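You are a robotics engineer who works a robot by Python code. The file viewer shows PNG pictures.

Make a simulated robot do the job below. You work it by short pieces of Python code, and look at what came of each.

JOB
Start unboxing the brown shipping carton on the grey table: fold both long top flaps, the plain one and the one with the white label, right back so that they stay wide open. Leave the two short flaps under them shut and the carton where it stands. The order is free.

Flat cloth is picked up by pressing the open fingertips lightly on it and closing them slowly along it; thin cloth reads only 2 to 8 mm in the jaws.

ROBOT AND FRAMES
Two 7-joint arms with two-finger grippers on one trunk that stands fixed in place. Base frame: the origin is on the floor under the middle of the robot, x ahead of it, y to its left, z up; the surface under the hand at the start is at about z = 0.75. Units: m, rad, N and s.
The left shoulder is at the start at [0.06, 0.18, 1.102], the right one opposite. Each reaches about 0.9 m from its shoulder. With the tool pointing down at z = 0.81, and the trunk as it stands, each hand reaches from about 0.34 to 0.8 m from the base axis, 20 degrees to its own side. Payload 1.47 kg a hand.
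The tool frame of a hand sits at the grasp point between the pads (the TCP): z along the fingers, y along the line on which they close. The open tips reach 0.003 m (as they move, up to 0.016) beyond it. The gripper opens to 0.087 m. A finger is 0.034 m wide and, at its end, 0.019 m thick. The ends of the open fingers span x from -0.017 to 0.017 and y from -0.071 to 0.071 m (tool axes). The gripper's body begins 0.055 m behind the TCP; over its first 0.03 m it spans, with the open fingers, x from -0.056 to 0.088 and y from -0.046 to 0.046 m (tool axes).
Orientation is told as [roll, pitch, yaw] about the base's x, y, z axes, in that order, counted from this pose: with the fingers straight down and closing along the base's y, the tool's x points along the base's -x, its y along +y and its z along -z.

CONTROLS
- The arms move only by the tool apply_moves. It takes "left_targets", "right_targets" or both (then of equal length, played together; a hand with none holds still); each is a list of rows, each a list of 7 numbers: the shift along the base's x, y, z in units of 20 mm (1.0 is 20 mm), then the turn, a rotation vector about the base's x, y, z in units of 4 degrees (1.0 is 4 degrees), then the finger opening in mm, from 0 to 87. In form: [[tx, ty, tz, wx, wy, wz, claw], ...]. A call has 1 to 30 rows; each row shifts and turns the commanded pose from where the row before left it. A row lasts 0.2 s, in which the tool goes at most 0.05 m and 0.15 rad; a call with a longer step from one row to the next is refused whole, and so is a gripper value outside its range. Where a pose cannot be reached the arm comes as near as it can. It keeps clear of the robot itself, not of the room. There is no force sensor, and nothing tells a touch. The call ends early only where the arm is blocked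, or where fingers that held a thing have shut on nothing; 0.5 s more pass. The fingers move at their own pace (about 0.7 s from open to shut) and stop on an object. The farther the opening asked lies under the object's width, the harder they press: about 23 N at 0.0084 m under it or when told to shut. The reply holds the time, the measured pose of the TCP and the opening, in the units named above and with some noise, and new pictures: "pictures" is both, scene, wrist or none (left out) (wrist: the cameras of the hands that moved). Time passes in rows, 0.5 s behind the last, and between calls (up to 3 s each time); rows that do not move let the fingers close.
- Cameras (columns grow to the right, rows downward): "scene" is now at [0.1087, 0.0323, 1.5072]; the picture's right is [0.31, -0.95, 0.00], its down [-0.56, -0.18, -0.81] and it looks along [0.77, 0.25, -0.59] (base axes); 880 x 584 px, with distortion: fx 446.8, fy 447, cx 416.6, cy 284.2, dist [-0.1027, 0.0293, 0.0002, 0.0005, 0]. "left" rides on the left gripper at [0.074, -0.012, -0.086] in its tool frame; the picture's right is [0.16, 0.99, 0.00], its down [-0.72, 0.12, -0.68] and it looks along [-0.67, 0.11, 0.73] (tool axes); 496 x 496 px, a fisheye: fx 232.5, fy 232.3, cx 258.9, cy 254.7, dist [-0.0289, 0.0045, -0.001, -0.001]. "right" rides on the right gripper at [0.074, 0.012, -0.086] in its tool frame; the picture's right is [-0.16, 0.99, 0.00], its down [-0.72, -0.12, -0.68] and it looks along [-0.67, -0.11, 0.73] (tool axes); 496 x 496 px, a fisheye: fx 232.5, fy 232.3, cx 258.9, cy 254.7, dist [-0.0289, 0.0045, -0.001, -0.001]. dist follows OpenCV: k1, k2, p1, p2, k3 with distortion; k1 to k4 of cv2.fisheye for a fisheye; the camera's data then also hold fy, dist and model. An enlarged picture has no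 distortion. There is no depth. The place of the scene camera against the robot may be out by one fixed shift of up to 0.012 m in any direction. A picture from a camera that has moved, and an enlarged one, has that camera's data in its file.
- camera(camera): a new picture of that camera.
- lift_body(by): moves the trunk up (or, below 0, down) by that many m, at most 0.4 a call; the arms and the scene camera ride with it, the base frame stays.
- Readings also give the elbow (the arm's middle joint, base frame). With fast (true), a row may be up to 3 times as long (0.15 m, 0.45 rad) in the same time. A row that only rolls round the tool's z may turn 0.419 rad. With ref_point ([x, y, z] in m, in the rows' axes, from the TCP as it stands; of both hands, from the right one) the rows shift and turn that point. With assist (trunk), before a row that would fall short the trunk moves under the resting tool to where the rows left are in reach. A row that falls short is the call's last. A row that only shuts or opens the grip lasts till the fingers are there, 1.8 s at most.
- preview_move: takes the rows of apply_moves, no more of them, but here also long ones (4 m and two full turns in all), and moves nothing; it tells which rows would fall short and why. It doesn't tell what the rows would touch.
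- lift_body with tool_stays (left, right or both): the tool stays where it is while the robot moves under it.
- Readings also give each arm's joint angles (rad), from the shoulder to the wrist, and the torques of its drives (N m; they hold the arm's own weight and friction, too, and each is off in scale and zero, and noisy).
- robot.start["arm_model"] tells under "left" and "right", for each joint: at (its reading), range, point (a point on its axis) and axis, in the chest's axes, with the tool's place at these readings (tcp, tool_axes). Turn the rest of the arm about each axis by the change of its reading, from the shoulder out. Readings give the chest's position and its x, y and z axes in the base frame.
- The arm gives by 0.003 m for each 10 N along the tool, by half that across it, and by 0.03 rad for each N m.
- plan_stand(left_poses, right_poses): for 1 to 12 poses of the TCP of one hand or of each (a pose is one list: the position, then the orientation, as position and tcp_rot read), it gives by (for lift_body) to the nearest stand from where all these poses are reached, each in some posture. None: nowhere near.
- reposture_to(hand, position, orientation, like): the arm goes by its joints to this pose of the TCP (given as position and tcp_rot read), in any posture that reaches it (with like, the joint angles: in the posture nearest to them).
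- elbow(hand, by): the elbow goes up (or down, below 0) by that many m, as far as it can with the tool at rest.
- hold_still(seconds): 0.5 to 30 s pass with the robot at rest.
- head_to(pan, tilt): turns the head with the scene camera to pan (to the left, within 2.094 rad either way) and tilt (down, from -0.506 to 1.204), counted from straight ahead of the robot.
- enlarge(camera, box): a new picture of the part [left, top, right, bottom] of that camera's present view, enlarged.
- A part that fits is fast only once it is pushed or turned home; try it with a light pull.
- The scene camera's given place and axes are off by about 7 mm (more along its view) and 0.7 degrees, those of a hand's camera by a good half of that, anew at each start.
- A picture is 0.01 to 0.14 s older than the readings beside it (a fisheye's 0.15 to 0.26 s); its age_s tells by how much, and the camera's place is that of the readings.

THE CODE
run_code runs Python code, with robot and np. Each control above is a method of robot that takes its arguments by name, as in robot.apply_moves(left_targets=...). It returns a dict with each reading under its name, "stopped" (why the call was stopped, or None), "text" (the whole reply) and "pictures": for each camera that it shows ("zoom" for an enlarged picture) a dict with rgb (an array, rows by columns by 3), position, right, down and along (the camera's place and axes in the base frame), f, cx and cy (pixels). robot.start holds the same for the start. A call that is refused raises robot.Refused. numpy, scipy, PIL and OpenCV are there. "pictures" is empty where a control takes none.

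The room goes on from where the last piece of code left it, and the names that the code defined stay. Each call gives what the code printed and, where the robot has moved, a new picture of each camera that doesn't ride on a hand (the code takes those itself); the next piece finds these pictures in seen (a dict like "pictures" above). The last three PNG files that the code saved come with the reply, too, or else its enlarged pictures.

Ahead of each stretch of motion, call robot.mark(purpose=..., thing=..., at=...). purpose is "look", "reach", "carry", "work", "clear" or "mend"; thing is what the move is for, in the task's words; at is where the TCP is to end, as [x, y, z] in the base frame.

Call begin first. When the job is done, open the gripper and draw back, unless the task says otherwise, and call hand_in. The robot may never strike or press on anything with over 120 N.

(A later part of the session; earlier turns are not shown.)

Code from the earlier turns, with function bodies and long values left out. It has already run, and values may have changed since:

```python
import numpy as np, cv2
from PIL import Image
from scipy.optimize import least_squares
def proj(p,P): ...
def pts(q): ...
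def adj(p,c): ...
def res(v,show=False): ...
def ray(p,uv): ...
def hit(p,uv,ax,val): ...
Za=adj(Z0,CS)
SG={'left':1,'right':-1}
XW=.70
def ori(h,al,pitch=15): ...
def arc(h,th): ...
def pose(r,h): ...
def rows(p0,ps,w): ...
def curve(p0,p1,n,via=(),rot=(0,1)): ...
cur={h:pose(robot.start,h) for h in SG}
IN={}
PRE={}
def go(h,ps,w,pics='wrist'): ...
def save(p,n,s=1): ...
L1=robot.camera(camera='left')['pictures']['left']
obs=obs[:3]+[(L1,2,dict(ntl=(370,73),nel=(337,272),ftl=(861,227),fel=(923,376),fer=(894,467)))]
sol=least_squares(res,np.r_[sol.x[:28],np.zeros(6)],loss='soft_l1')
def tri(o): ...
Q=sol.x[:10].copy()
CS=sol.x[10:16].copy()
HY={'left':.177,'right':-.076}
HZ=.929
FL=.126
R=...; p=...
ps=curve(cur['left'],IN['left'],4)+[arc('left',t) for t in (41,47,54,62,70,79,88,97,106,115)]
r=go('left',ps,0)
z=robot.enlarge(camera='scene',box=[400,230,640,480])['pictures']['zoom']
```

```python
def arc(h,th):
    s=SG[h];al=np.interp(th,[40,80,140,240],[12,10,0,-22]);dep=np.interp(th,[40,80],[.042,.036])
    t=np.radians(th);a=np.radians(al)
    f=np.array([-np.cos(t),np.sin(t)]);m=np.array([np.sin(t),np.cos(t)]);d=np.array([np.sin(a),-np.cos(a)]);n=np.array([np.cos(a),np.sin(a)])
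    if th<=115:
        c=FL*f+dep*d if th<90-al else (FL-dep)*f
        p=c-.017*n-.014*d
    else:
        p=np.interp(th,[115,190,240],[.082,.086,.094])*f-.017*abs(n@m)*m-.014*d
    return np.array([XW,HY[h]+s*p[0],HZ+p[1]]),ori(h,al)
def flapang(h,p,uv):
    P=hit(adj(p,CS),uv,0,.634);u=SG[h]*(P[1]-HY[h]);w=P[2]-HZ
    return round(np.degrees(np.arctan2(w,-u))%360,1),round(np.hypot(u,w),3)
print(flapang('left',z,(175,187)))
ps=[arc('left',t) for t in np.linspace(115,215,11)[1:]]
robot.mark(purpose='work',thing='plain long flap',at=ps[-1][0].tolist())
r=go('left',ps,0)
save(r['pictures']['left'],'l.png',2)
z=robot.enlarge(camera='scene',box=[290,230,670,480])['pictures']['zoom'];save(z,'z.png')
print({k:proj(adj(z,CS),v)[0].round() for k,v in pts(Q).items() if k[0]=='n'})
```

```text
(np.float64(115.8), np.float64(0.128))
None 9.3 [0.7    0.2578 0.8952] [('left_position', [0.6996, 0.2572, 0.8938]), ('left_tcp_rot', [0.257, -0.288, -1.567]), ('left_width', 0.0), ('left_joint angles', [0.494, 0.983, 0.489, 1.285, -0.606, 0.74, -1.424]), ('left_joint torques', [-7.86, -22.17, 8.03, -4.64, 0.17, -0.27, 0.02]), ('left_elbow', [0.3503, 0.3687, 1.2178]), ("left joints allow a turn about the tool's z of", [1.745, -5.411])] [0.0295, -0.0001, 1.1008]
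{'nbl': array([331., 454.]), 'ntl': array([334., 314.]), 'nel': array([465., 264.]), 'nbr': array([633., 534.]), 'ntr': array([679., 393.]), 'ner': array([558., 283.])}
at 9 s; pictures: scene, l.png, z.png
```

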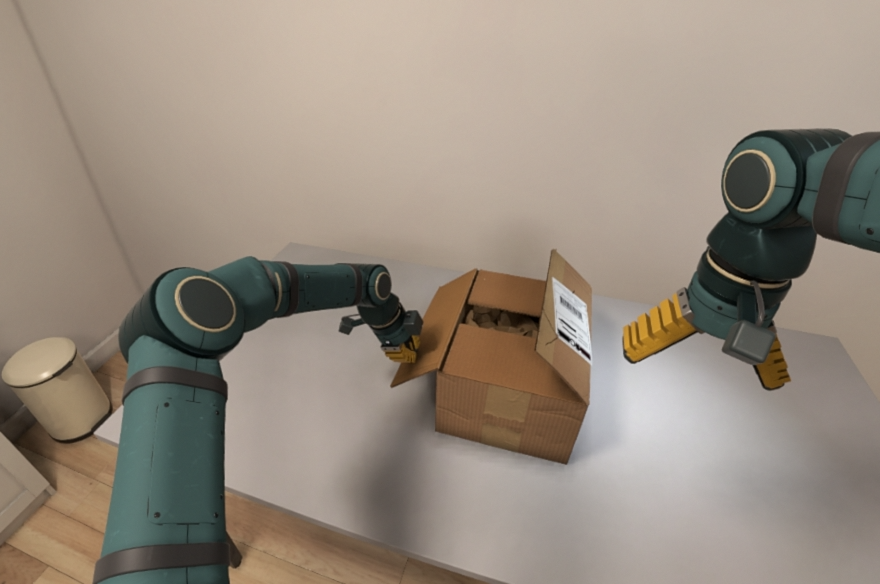

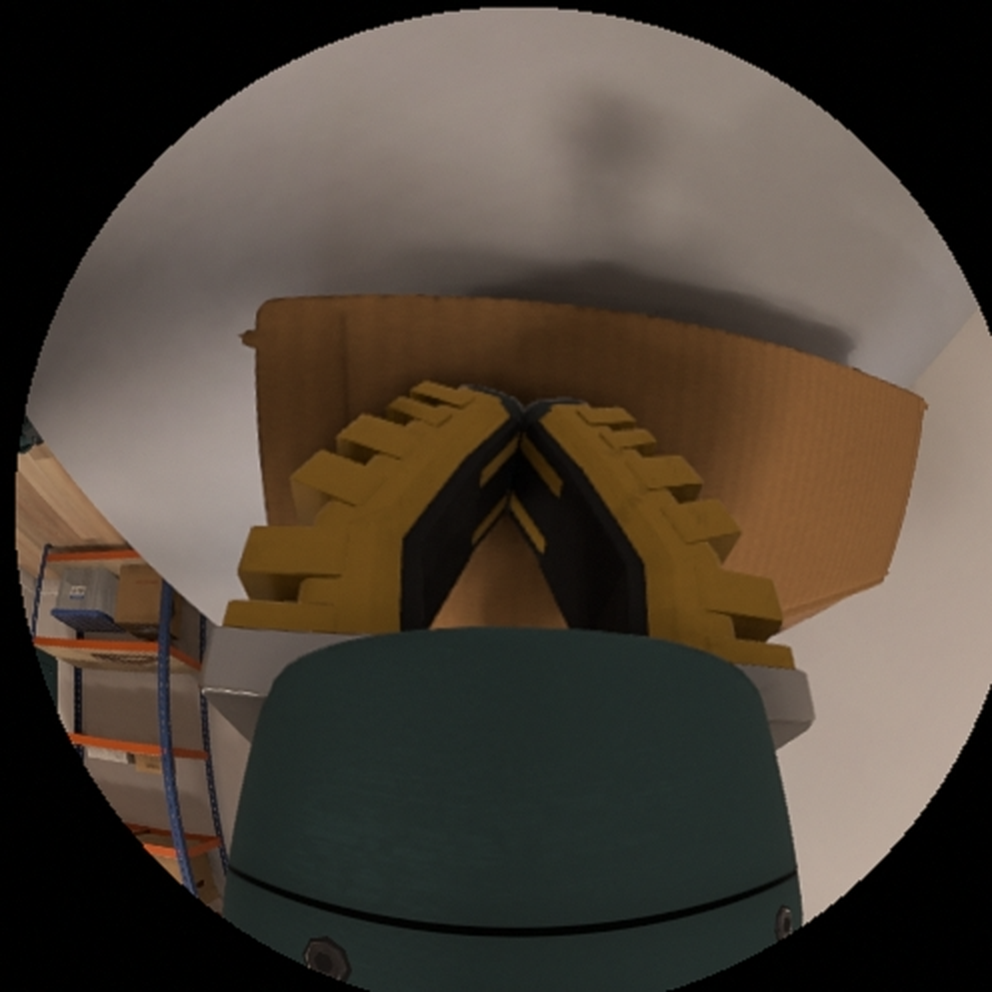

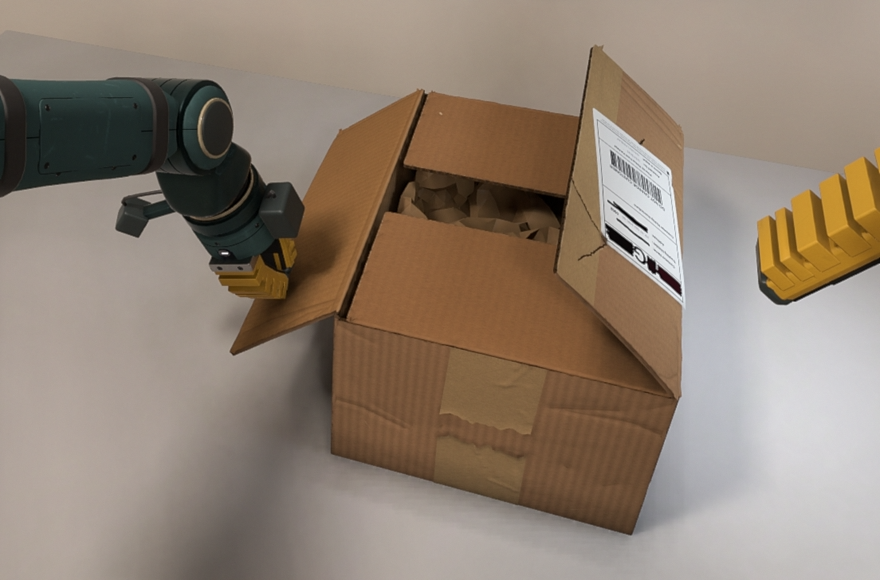

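```python
print(flapang('left',z,(232,353)))
ps=[arc('left',t) for t in (223,230,236,240)]
robot.mark(purpose='work',thing='plain long flap',at=ps[-1][0].tolist())
r=go('left',ps,0)
z=robot.enlarge(camera='scene',box=[290,230,670,480])['pictures']['zoom'];save(z,'z.png')
```

```text
(np.float64(219.9), np.float64(0.12))
None 10.4 [0.7    0.2383 0.8658] [('left_position', [0.7015, 0.2391, 0.8685]), ('left_tcp_rot', [0.259, -0.385, -1.567]), ('left_width', 0.0), ('left_joint angles', [0.546, 1.065, 0.564, 1.267, -0.593, 0.714, -1.45]), ('left_joint torques', [-8.08, -21.39, 8.4, -4.77, 0.26, -0.29, -0.04]), ('left_elbow', [0.3546, 0.3759, 1.1887]), ("left joints allow a turn about the tool's z of", [1.745, -5.411])] [0.0295, 0.0001, 1.1013]
at 10 s; pictures: scene, z.png
```

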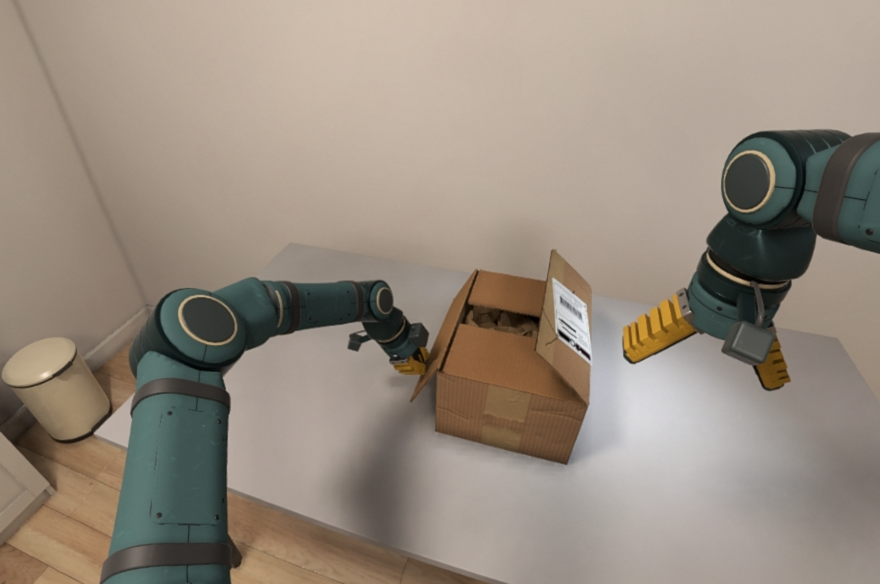

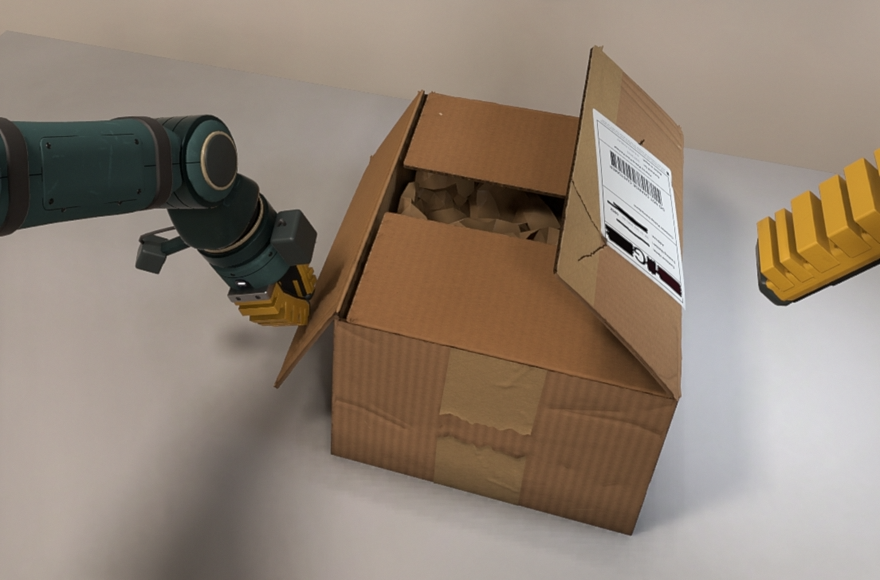

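```python
print(flapang('left',z,(276,387)))
def away(h):
    s=SG[h];y=lambda u:HY[h]+s*u
    return curve(cur[h],(np.array([.57,y(.13),1.11]),ori(h,0)),11,via=[(.70,y(.103),.90),(.71,y(.095),1.03)])
WO=[0,0,0,0,0,0,0,25,50,75,87]
ps=away('left');robot.mark(purpose='clear',thing='plain long flap',at=ps[-1][0].tolist())
r=go('left',ps,WO)
p,R=arc('right',40);IN['right']=(p+[0,.016,0],R);PRE['right']=(IN['right'][0]-R.apply([0,0,.07]),R)
robot.mark(purpose='reach',thing='long flap with the white label',at=IN['right'][0].tolist())
ps=curve(cur['right'],PRE['right'],15,via=[(.65,.06,1.16)])
r=go('right',ps,np.clip(np.linspace(75,-50,15),0,87))
R1=robot.camera(camera='right')['pictures']['right'];save(R1,'r.png',2)
z=robot.enlarge(camera='scene',box=[290,230,670,480])['pictures']['zoom'];save(z,'z.png')
print({k:(proj(R1,v)[0]*2).round() for k,v in pts(Q).items() if k[1]!='b'})
```

```text
(np.float64(243.4), np.float64(0.119))
None 13.1 [0.57  0.307 1.11 ] [('left_position', [0.5686, 0.3071, 1.1094]), ('left_tcp_rot', [0.264, -0.003, -1.566]), ('left_width', 0.0872), ('left_joint angles', [0.513, 0.328, 0.497, 1.721, -0.611, 0.918, -1.346]), ('left_joint torques', [-5.29, -15.72, 6.17, -7.91, -0.18, -0.16, -0.06]), ('left_elbow', [0.1977, 0.3488, 1.3962]), ("left joints allow a turn about the tool's z of", [1.92, -5.585])] [0.0296, 0.0001, 1.1013]
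None 16.4 [0.6819 0.0614 1.0452] [('right_position', [0.6831, 0.0632, 1.043]), ('right_tcp_rot', [-0.264, 0.209, 1.574]), ('right_width', 0.0), ('right_joint angles', [-0.417, 1.066, 0.157, 0.998, -0.806, 1.232, -0.813]), ('right_joint torques', [-10.52, -16.82, 2.39, -9.18, -0.39, -0.29, -0.15]), ('right_elbow', [0.3669, -0.0968, 1.2837]), ("right joints allow a turn about the tool's z of", [4.363, -2.269])] [0.0298, 0.0001, 1.1013]
{'ntl': array([682., 577.]), 'nel': array([713., 506.]), 'ntr': array([681.,  79.]), 'ner': array([727., 296.]), 'ftl': array([256., 528.]), 'fel': array([140., 475.]), 'ftr': array([174., 230.]), 'fer': array([110., 387.])}
at 16 s; pictures: scene, r.png, z.png
```

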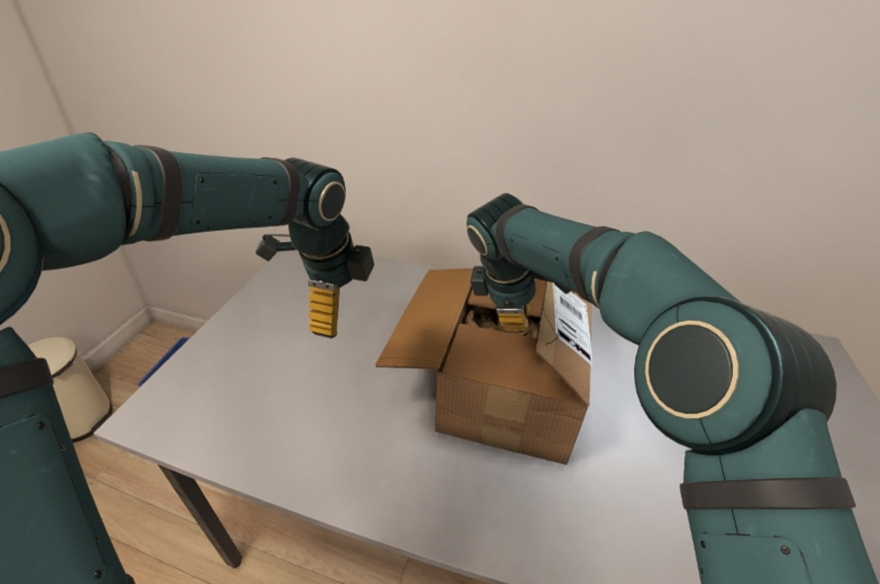

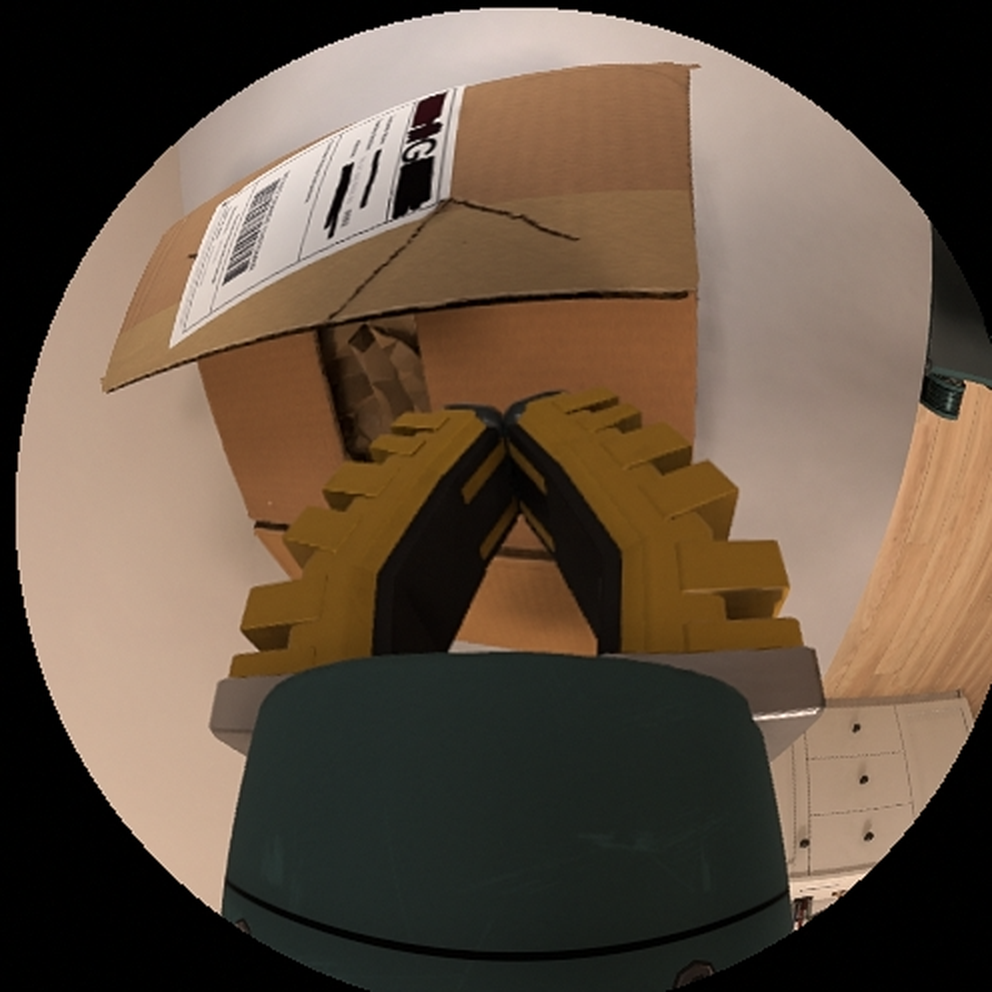

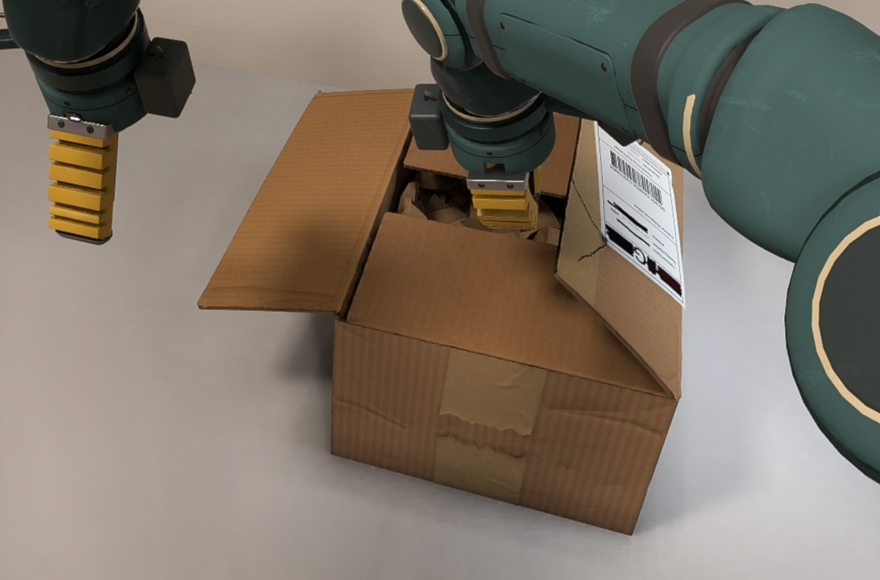

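```python
print(flapang('left',z,(199,306)))
ps=curve(cur['right'],IN['right'],4)+[arc('right',t) for t in (40,47,54,62,70,79,88,97,106,115,*np.linspace(115,215,11)[1:],223,230,236,240)]
pv=robot.preview_move(right_targets=rows(cur['right'],ps,0))['text'];print(pv)
if 'every row is in reach' in pv:
    robot.mark(purpose='work',thing='long flap with the white label',at=ps[-1][0].tolist())
    r=go('right',ps,0)
    save(r['pictures']['right'],'r.png',2)
    z=robot.enlarge(camera='scene',box=[340,230,720,480])['pictures']['zoom'];save(z,'z.png')
```

```text
(np.float64(193.2), np.float64(0.122))
every row is in reach
None 22.4 [ 0.7    -0.1373  0.8658] [('right_position', [0.7013, -0.1373, 0.8657]), ('right_tcp_rot', [-0.262, -0.386, 1.569]), ('right_width', 0.0), ('right_joint angles', [0.328, 1.061, 0.424, 1.34, -0.552, 0.585, -1.29]), ('right_joint torques', [-10.64, -15.59, 4.35, -4.93, 0.03, -0.65, -0.13]), ('right_elbow', [0.3796, -0.3199, 1.2091]), ("right joints allow a turn about the tool's z of", [5.236, -2.094])] [0.0297, -0.0001, 1.1013]
at 22 s; pictures: scene, r.png, z.png
```

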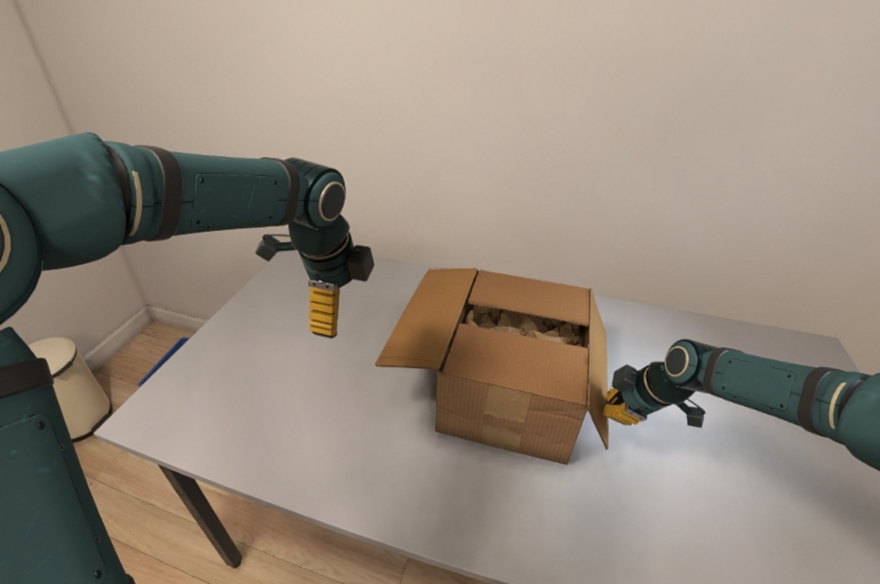

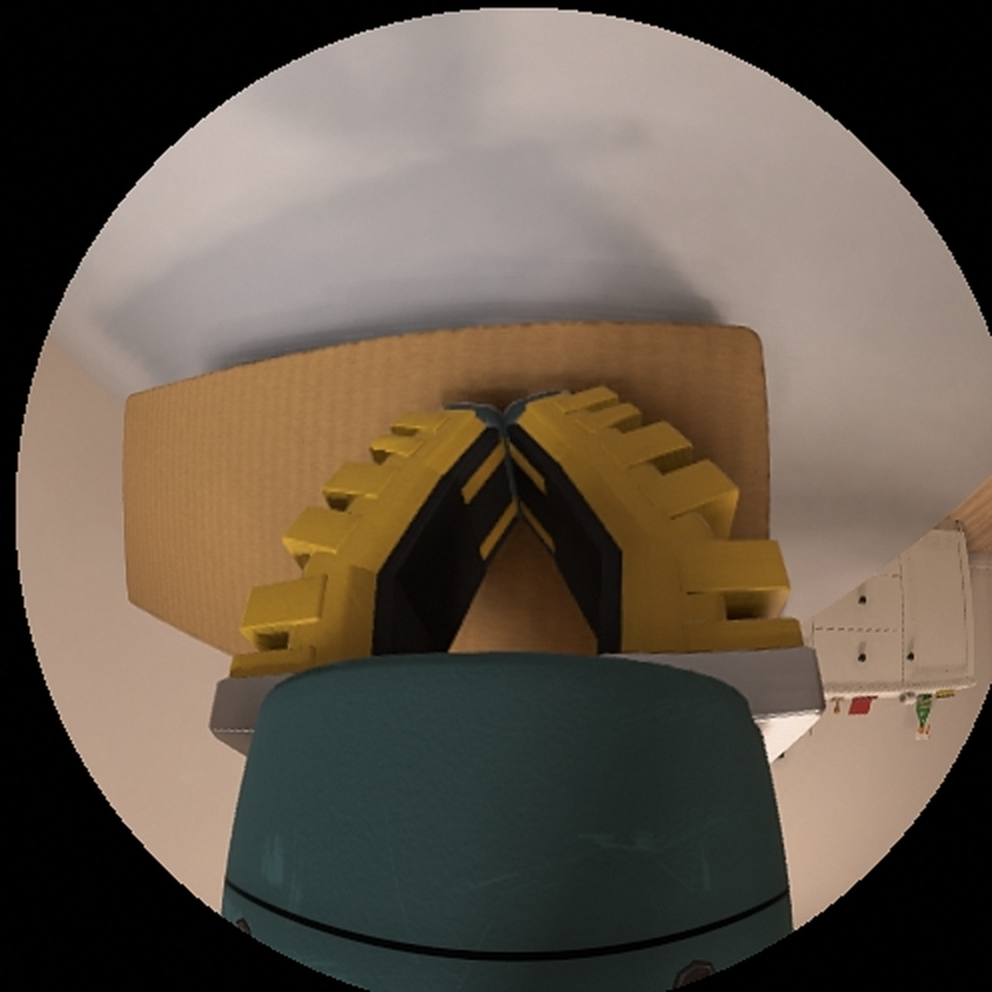

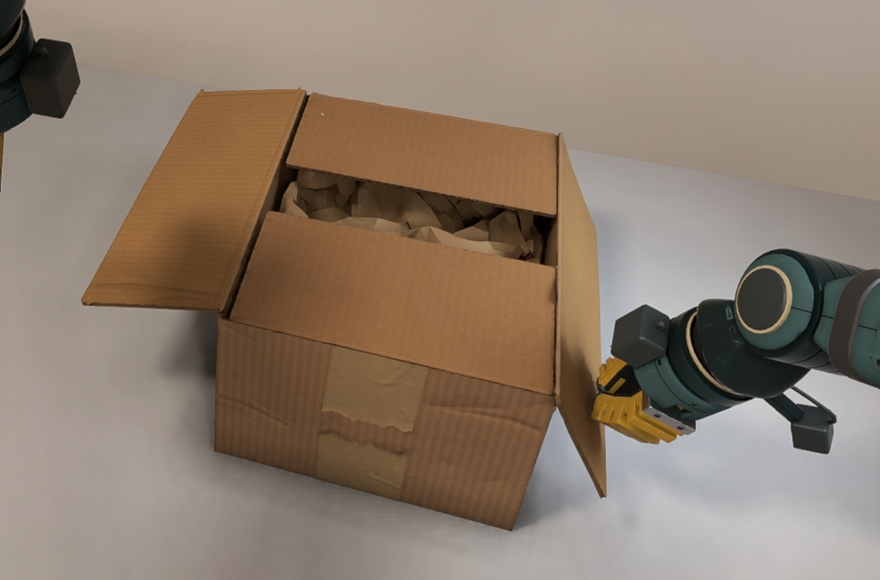

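```python
print(flapang('right',z,(604,496)),flapang('left',z,(83,302)))
ps=away('right');robot.mark(purpose='clear',thing='long flap with the white label',at=ps[-1][0].tolist())
r=go('right',ps,WO)
save(r['pictures']['right'],'r.png',2)
save(robot.camera(camera='left')['pictures']['left'],'l.png',2)
z=robot.enlarge(camera='scene',box=[340,230,720,480])['pictures']['zoom'];save(z,'z.png')
```

```text
(np.float64(241.7), np.float64(0.121)) (np.float64(191.9), np.float64(0.122))
None 25.0 [ 0.57  -0.206  1.11 ] [('right_position', [0.5731, -0.2035, 1.1096]), ('right_tcp_rot', [-0.262, -0.001, 1.568]), ('right_width', 0.0866), ('right_joint angles', [0.161, 0.353, 0.318, 1.768, -0.627, 0.901, -1.122]), ('right_joint torques', [-7.01, -10.6, 3.24, -9.2, -0.11, -0.49, -0.19]), ('right_elbow', [0.2163, -0.3057, 1.4045]), ("right joints allow a turn about the tool's z of", [5.411, -2.094])] [0.0298, -0.0, 1.1013]
at 25 s; pictures: scene, r.png, l.png, z.png
```

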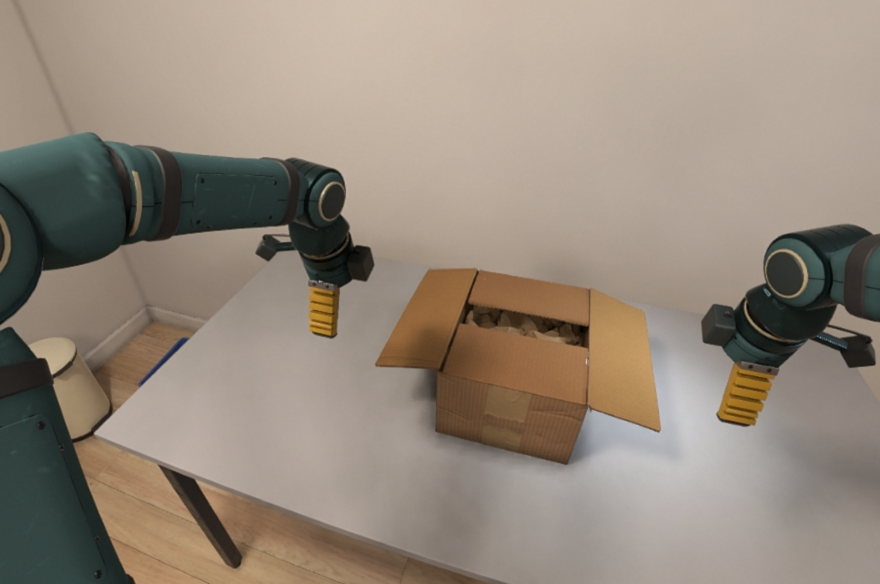

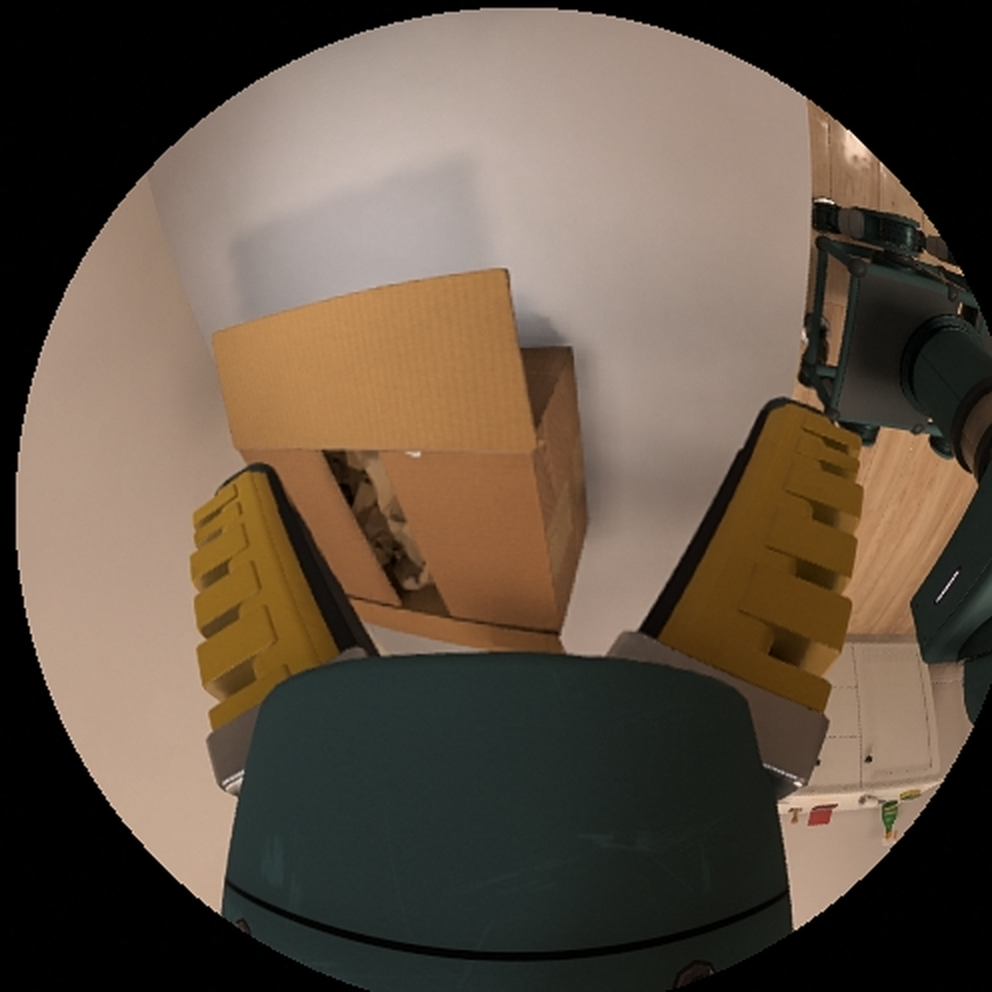

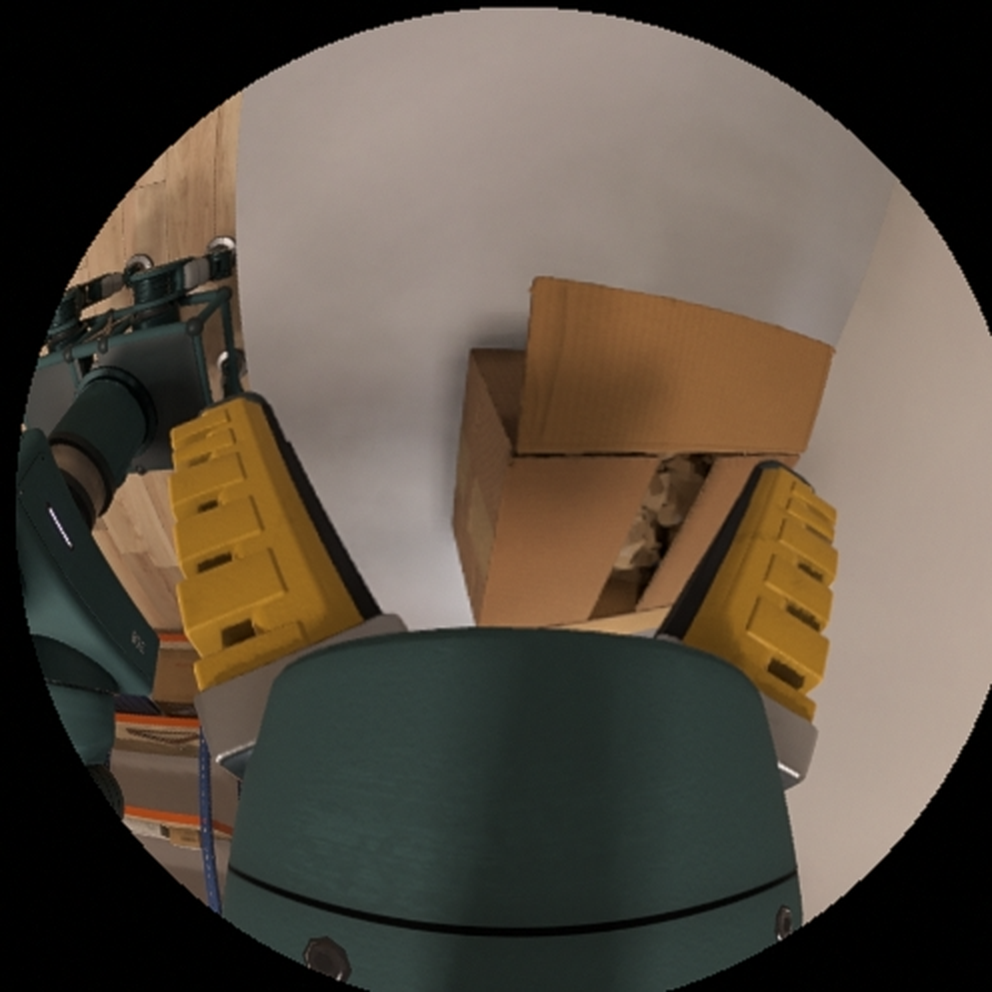

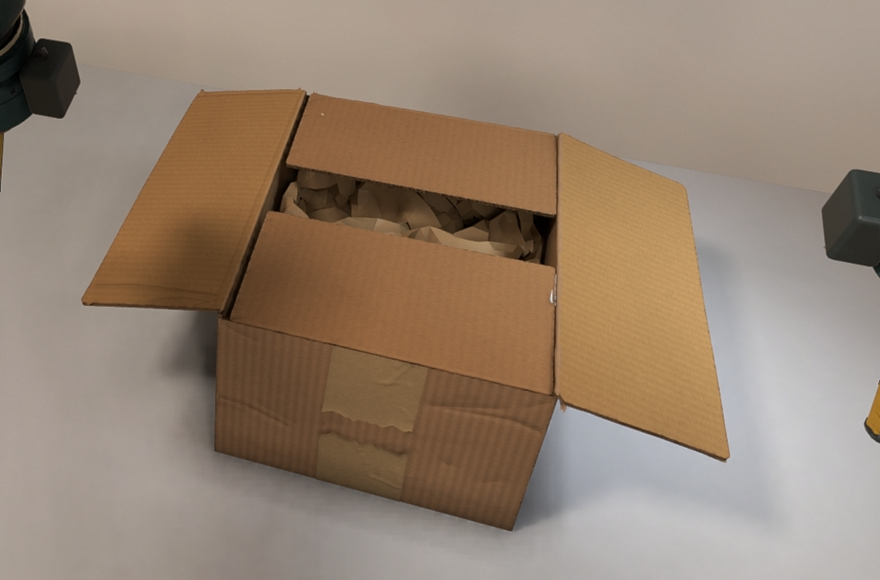

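```python
print(flapang('right',z,(728,459)),flapang('left',z,(83,302)))
robot.hold_still(seconds=2)
z2=robot.enlarge(camera='scene',box=[340,230,720,480])['pictures']['zoom'];save(z2,'z.png')
print({k:proj(adj(z2,CS),v)[0].round() for k,v in pts(Q).items() if k[:2]=='nb'})
```

```text
(np.float64(194.6), np.float64(0.128)) (np.float64(191.9), np.float64(0.122))
{'nbl': array([214., 451.]), 'nbr': array([512., 530.])}
at 27 s; pictures: scene, z.png
```

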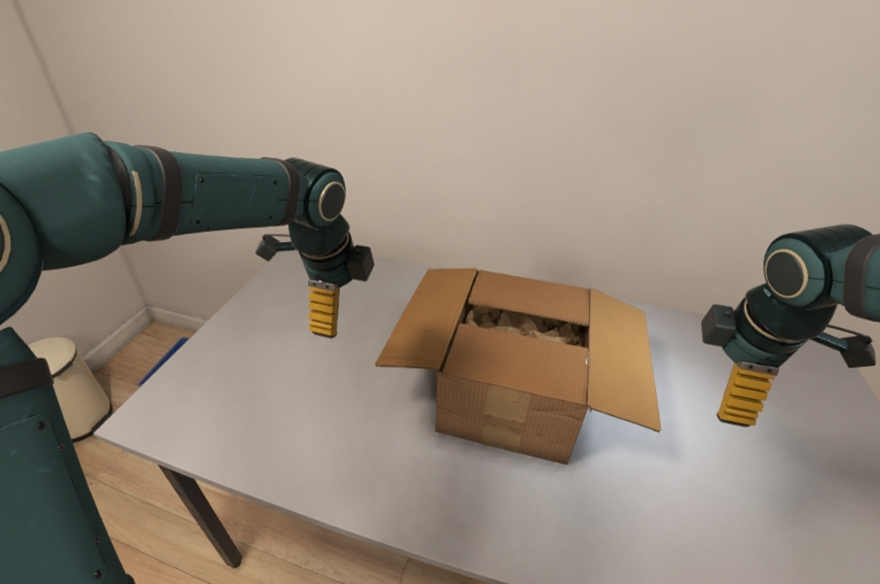

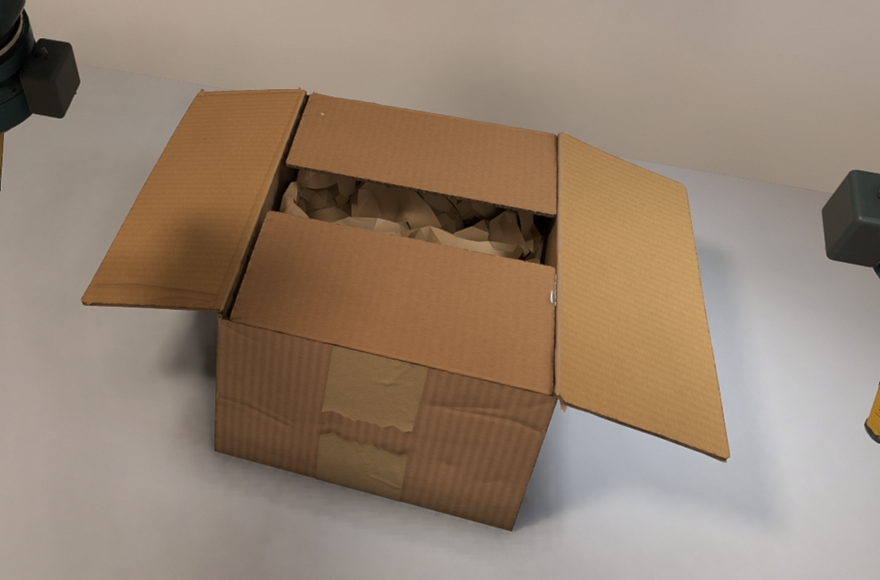

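Request:
hand_in()

```text
Handed in.
```

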